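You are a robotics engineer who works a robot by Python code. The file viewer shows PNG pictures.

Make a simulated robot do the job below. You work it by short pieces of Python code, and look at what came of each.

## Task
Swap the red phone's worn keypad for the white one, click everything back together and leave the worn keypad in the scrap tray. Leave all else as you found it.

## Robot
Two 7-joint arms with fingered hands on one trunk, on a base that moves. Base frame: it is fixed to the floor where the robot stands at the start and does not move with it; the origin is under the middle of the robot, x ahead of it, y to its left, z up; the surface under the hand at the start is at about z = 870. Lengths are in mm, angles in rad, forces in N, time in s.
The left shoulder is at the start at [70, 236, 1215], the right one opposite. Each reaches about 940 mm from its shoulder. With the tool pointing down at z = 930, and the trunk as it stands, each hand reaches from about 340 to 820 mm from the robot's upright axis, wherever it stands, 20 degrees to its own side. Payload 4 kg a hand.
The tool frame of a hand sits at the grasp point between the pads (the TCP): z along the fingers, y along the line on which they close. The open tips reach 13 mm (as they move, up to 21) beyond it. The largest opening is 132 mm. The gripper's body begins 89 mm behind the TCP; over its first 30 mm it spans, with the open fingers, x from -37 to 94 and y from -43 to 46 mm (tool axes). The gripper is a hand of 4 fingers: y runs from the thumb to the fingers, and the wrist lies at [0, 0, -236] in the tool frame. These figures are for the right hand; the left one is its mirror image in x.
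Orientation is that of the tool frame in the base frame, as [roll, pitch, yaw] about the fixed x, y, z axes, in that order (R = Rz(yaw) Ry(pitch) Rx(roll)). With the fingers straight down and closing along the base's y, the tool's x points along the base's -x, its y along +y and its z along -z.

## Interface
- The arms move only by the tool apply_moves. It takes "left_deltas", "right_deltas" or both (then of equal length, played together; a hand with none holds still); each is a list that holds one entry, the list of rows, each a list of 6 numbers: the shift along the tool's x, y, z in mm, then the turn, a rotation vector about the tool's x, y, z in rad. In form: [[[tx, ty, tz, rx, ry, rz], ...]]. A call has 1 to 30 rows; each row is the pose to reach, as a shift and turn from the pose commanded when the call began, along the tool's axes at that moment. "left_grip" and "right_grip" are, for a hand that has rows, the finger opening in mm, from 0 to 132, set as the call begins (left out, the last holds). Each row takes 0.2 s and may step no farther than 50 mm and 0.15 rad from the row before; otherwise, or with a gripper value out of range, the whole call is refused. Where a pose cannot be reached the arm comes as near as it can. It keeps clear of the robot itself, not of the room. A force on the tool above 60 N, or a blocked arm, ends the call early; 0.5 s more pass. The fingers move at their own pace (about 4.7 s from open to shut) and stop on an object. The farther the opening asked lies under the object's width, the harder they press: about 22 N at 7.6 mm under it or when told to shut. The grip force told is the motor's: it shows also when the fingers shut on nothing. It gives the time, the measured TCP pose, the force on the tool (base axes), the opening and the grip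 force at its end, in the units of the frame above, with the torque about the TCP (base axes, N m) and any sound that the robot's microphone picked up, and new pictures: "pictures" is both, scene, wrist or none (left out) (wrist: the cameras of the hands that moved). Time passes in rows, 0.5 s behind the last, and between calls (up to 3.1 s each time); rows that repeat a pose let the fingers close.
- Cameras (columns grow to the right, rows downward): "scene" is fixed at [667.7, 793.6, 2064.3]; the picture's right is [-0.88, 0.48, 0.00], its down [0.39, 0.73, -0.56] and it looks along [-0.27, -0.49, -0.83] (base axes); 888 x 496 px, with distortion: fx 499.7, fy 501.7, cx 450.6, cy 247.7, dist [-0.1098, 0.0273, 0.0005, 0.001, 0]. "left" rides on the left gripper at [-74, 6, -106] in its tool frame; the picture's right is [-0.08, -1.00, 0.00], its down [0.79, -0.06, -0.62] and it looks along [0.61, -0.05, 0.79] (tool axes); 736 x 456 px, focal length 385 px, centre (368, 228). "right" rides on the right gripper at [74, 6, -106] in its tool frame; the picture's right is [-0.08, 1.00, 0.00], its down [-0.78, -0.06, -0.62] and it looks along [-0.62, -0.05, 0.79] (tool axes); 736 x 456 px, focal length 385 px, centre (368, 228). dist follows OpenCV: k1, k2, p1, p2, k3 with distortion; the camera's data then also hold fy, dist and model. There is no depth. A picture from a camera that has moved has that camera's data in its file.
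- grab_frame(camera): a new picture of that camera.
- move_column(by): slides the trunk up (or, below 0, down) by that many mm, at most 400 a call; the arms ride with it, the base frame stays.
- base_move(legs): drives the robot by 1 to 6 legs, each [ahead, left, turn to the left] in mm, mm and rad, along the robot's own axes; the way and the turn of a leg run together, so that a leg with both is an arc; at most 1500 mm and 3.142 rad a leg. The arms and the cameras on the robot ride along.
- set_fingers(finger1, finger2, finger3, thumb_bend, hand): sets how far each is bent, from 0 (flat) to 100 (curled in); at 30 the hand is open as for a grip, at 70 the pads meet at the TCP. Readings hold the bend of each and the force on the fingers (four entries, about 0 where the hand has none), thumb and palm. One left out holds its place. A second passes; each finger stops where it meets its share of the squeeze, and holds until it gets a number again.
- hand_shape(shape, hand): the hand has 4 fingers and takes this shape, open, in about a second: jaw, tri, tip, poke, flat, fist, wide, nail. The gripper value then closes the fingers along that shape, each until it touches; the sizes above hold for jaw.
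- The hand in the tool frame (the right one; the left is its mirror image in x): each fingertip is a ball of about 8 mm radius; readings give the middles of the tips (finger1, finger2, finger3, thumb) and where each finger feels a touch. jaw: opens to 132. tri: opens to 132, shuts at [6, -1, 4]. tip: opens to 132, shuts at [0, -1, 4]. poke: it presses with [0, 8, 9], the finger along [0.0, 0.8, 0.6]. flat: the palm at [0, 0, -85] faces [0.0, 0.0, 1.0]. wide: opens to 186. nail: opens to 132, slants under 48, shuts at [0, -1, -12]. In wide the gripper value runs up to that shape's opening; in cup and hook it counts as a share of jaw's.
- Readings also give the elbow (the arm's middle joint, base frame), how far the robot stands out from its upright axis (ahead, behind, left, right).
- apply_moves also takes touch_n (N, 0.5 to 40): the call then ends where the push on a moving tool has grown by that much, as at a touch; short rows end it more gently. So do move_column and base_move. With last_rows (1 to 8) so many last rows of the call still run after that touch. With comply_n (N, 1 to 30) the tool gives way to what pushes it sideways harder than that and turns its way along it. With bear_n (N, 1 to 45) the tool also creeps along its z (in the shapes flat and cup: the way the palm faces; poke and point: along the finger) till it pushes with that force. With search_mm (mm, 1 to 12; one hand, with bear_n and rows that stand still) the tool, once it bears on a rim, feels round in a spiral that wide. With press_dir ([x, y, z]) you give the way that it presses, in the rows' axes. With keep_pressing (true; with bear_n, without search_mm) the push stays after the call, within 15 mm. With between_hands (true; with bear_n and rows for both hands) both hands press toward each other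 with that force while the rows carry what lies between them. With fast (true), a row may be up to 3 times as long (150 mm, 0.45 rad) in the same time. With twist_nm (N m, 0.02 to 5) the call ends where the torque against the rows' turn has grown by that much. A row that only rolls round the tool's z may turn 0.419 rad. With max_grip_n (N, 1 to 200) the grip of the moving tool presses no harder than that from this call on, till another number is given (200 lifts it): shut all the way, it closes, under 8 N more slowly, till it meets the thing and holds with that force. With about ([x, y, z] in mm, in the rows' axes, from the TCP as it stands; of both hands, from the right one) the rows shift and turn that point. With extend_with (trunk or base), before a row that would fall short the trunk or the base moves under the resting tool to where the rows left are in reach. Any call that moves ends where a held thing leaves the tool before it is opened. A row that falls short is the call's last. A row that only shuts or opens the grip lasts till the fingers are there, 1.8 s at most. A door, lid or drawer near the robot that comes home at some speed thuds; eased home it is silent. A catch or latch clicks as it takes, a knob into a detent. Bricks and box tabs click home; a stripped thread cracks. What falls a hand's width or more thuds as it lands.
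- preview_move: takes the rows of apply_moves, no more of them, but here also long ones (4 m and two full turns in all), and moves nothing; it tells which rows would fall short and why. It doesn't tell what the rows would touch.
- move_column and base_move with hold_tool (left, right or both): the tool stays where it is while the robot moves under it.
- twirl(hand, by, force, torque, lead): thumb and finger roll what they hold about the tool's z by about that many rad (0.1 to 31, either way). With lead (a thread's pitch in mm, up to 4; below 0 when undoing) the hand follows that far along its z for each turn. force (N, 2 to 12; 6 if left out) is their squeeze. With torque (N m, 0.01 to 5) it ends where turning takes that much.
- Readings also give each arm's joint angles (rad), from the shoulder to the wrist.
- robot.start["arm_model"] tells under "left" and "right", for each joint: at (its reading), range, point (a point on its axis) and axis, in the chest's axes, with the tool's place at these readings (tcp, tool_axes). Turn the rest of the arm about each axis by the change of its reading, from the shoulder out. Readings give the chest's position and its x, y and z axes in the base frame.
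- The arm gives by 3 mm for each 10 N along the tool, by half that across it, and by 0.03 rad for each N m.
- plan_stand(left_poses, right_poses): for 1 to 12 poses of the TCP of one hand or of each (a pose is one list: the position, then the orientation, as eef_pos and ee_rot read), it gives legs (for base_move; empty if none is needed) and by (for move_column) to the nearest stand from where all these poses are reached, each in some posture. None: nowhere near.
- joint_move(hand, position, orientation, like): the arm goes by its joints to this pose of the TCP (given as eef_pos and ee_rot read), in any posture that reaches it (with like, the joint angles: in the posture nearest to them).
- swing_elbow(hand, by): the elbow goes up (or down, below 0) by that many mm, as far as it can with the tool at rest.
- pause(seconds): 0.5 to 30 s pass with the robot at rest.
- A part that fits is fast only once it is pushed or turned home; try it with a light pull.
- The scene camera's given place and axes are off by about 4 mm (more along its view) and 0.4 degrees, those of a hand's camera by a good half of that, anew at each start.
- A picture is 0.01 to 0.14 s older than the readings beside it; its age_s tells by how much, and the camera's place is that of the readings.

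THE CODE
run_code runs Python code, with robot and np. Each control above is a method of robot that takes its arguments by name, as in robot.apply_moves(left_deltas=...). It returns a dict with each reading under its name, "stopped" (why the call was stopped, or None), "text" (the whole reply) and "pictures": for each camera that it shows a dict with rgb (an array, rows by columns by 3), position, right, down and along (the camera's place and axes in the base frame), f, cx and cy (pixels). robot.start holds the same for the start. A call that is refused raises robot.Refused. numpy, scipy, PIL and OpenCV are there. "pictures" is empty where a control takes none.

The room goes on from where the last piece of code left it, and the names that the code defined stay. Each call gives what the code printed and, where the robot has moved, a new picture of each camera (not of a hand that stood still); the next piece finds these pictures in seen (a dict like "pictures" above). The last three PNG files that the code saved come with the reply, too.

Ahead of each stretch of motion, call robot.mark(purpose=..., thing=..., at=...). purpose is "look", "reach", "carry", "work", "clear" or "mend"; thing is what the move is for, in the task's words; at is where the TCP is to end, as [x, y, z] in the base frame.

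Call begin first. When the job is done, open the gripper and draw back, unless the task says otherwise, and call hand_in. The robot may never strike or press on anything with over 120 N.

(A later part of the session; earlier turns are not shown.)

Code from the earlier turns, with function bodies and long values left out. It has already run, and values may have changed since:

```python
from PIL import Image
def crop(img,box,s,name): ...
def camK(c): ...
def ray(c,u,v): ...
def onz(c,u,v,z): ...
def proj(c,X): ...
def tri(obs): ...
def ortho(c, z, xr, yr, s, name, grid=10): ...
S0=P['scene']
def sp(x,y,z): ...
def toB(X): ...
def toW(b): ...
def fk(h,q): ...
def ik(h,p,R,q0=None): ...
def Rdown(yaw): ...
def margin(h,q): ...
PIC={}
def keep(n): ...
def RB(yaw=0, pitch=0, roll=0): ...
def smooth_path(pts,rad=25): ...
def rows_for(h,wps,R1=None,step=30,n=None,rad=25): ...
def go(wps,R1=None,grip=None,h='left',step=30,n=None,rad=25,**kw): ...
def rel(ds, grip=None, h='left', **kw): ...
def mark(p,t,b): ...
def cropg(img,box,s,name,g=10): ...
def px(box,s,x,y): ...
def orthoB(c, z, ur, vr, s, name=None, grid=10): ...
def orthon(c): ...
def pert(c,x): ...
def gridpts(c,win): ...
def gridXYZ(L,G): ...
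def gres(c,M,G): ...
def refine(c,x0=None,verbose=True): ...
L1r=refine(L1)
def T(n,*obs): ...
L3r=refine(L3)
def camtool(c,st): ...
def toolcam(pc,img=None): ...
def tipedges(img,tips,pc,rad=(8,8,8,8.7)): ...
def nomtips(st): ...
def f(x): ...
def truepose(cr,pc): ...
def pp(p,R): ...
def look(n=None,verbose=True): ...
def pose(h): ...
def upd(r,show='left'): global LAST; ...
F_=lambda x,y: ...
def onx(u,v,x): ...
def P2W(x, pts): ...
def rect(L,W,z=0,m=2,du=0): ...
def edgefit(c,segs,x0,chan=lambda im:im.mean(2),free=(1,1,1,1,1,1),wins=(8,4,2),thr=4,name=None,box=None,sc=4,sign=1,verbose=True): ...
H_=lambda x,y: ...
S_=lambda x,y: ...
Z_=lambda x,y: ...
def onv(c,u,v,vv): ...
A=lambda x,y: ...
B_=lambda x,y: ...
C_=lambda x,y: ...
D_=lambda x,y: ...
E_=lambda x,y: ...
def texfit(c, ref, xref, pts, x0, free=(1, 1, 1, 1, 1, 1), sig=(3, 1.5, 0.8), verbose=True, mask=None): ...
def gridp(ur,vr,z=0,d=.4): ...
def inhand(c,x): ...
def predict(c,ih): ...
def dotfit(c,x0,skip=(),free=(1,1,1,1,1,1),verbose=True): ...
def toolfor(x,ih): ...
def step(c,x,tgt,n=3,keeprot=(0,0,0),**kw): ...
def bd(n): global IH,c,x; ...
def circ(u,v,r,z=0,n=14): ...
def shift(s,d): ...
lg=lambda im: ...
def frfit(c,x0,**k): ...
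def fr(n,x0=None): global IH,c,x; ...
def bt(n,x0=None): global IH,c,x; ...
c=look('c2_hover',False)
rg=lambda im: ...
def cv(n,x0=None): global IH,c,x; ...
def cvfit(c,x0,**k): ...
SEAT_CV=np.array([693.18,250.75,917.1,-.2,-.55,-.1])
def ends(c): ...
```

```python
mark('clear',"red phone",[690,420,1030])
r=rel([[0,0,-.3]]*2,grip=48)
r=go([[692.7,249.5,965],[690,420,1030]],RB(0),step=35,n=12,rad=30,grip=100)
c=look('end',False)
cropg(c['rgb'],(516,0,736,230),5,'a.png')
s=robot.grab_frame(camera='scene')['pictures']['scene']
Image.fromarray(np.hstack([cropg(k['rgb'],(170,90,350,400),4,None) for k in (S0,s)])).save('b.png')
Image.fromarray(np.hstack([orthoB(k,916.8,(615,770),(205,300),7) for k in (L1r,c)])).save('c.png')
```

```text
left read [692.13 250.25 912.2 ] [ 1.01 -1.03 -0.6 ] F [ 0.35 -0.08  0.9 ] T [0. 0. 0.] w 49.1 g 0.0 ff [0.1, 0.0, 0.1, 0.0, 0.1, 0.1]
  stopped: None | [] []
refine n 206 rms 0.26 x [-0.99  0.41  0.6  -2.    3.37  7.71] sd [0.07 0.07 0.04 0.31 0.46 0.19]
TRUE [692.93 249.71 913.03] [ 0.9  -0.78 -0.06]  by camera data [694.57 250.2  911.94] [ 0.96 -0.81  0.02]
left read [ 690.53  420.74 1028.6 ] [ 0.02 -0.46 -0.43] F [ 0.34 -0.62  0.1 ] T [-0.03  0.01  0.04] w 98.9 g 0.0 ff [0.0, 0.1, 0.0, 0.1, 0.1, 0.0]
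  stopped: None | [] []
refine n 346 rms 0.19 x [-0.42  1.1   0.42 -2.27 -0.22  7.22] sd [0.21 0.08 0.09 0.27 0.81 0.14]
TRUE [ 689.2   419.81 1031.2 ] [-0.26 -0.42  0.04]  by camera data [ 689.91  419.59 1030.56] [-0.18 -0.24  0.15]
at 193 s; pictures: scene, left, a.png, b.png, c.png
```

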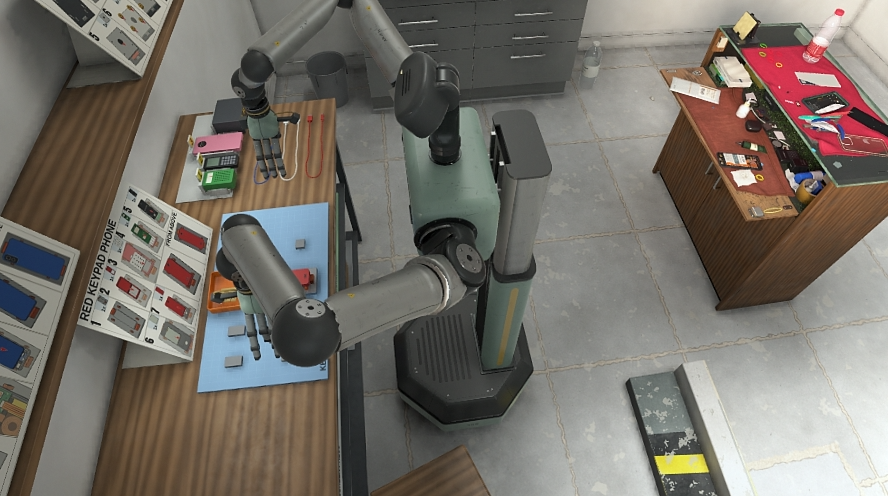

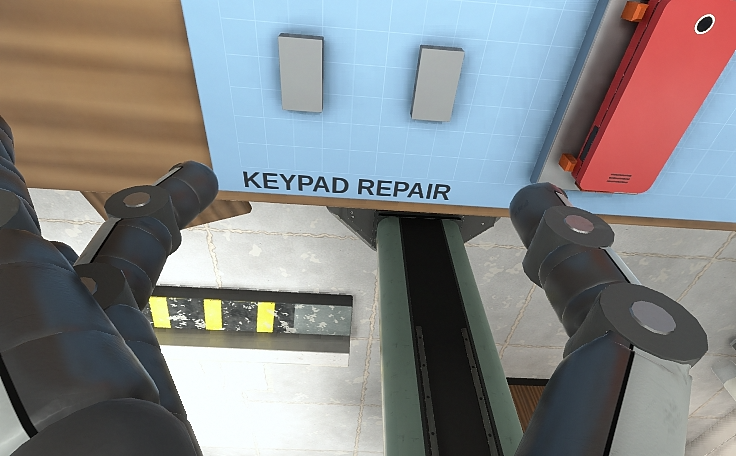

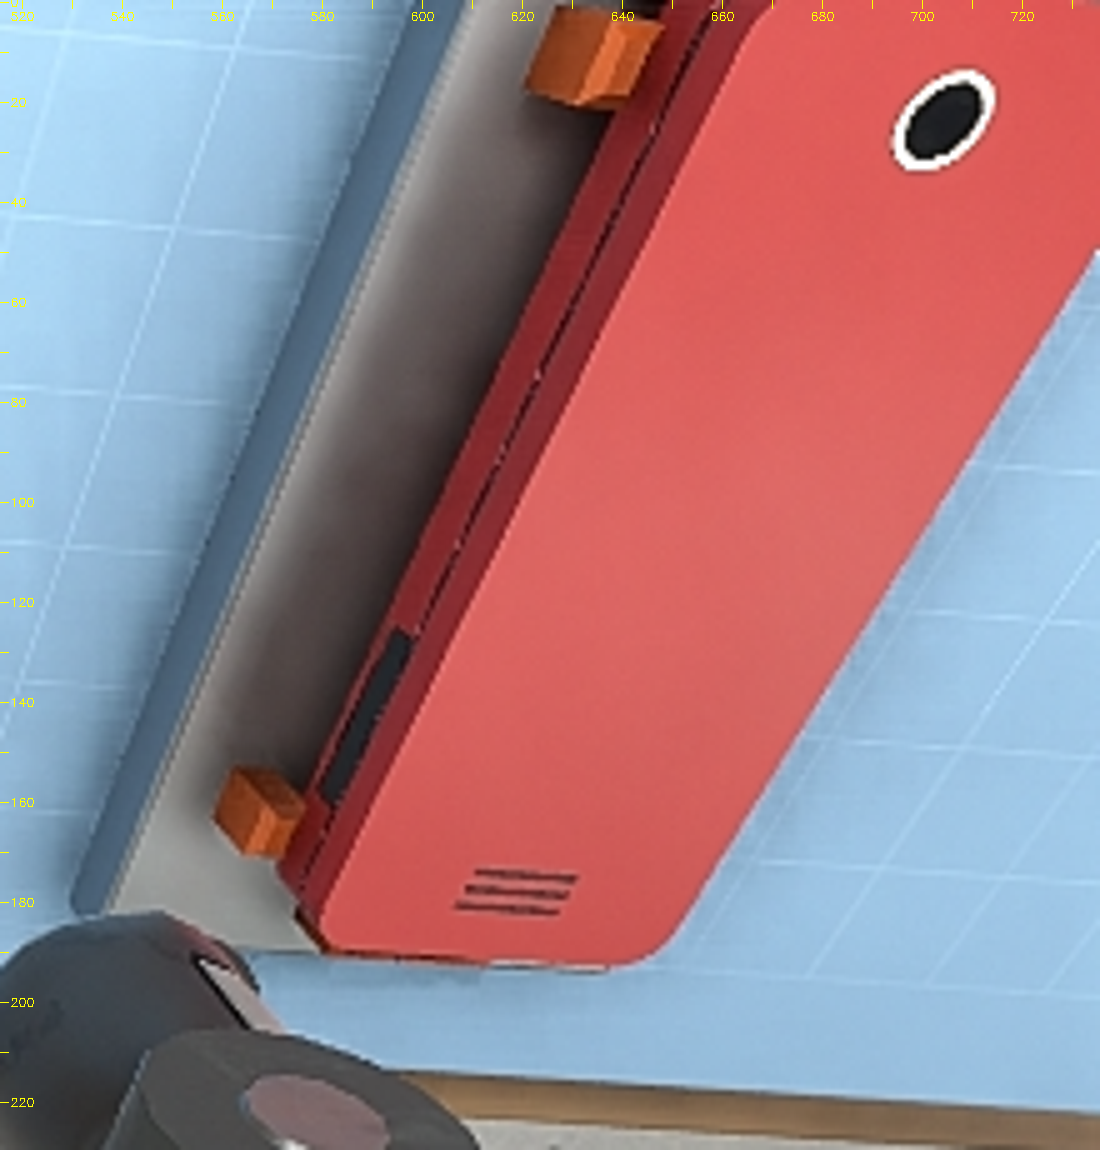

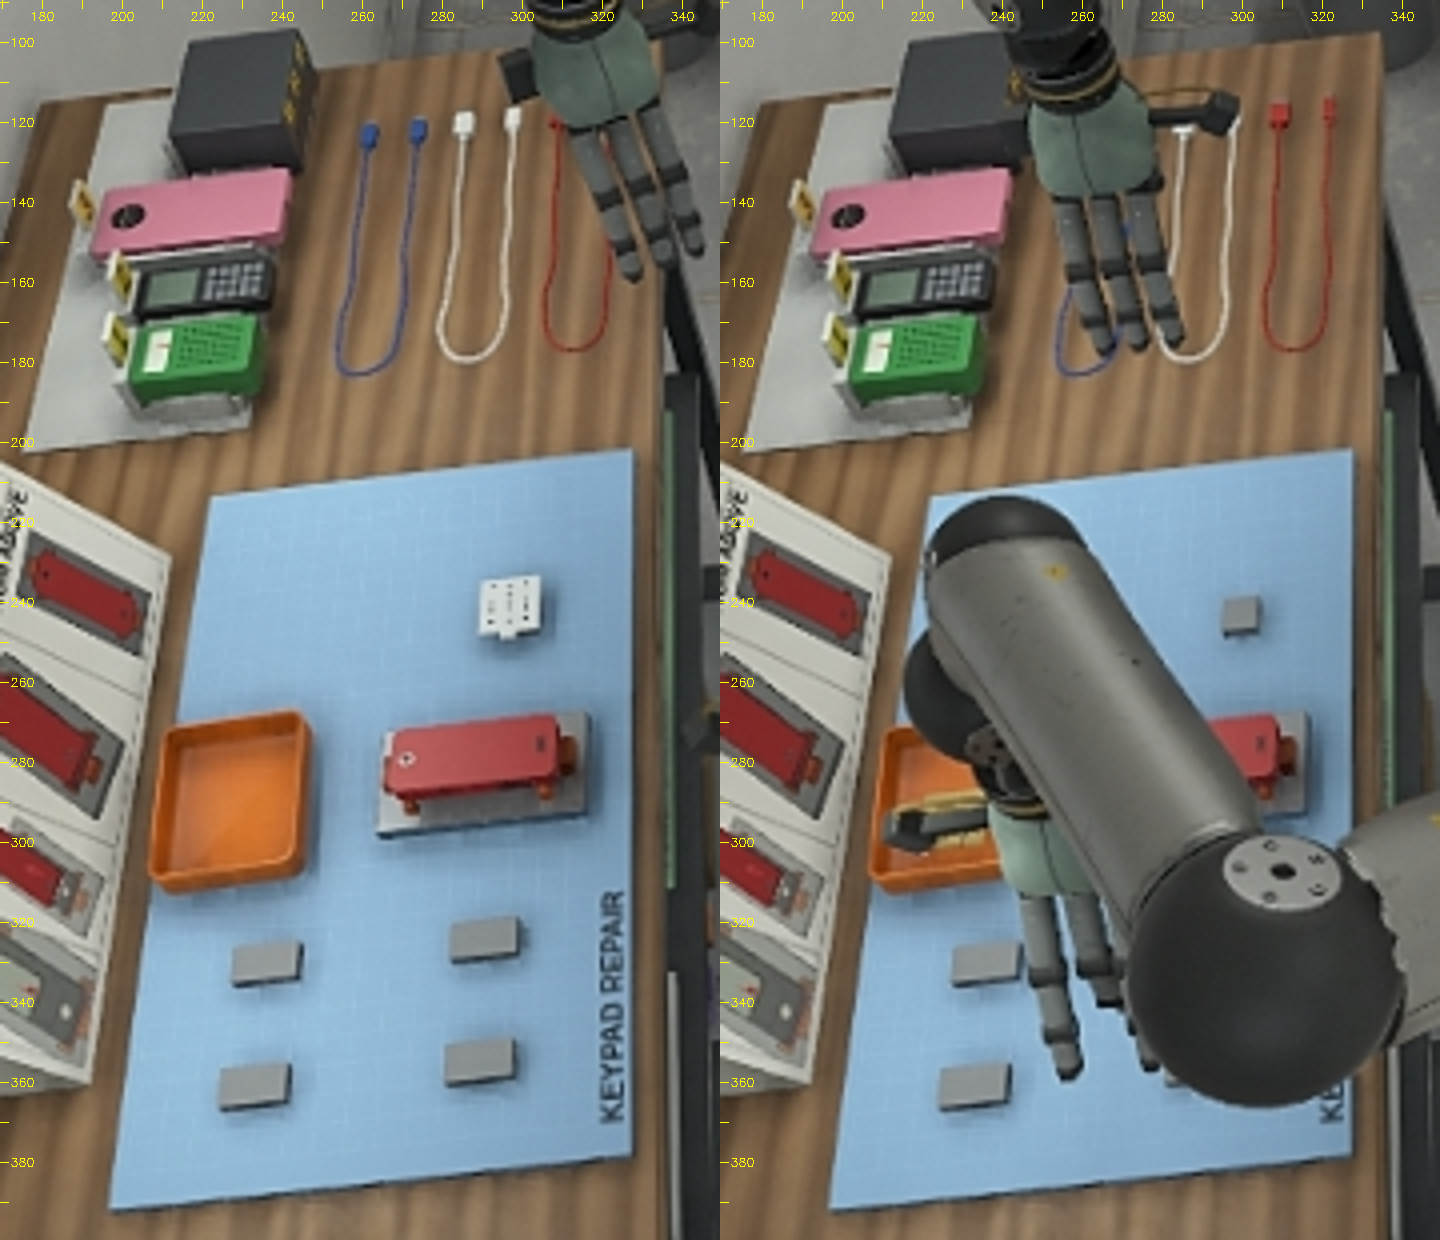

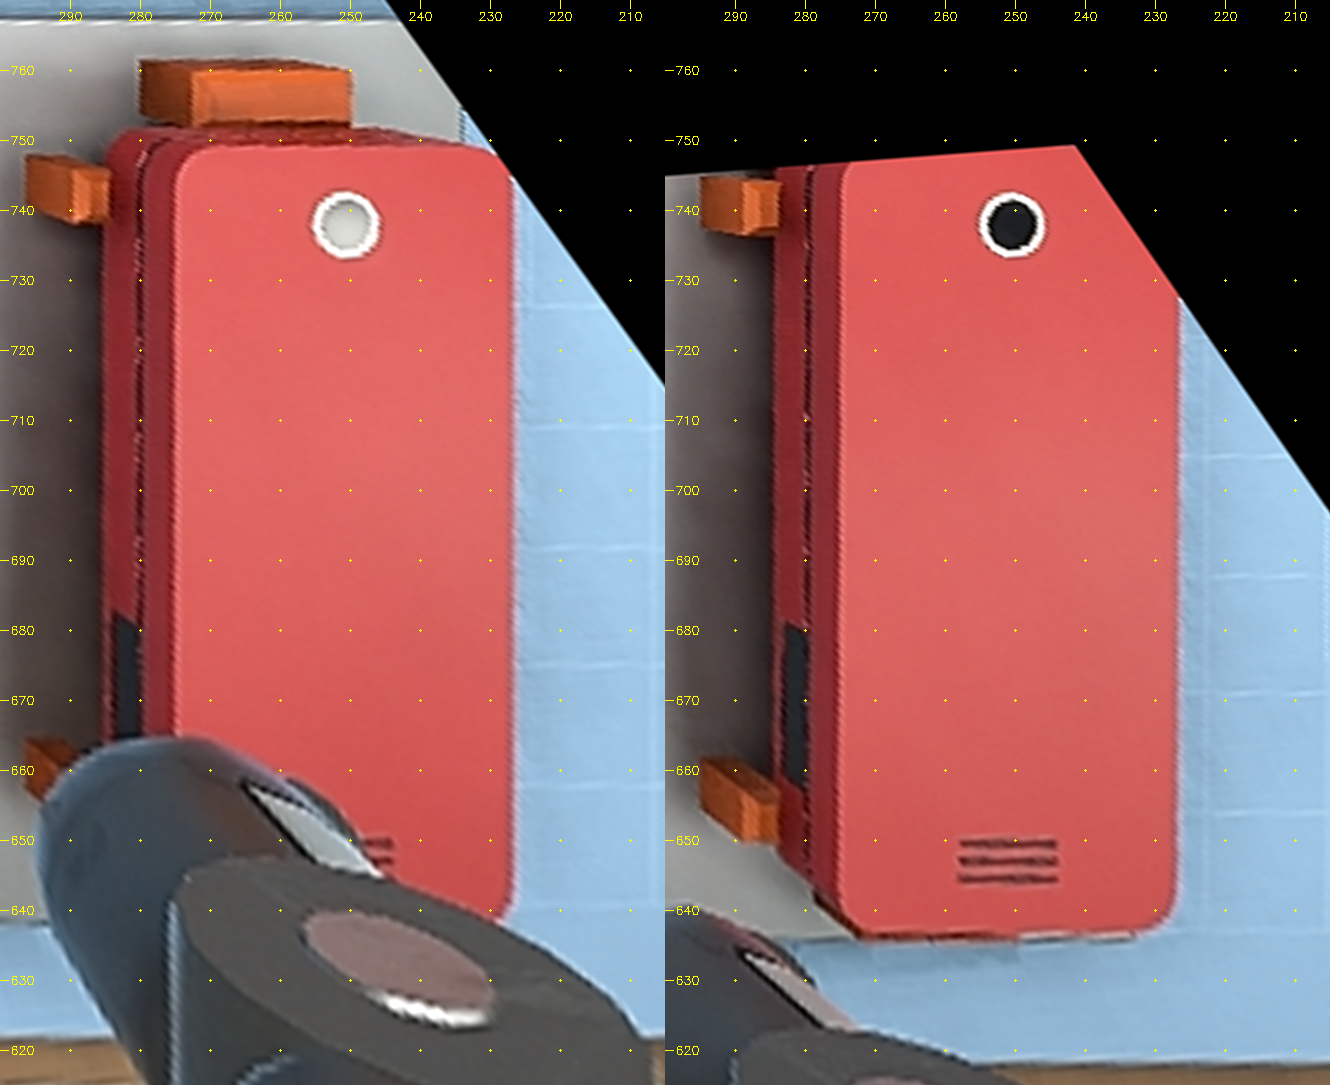

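Request:
hand_in()

```text
Handed in.
```

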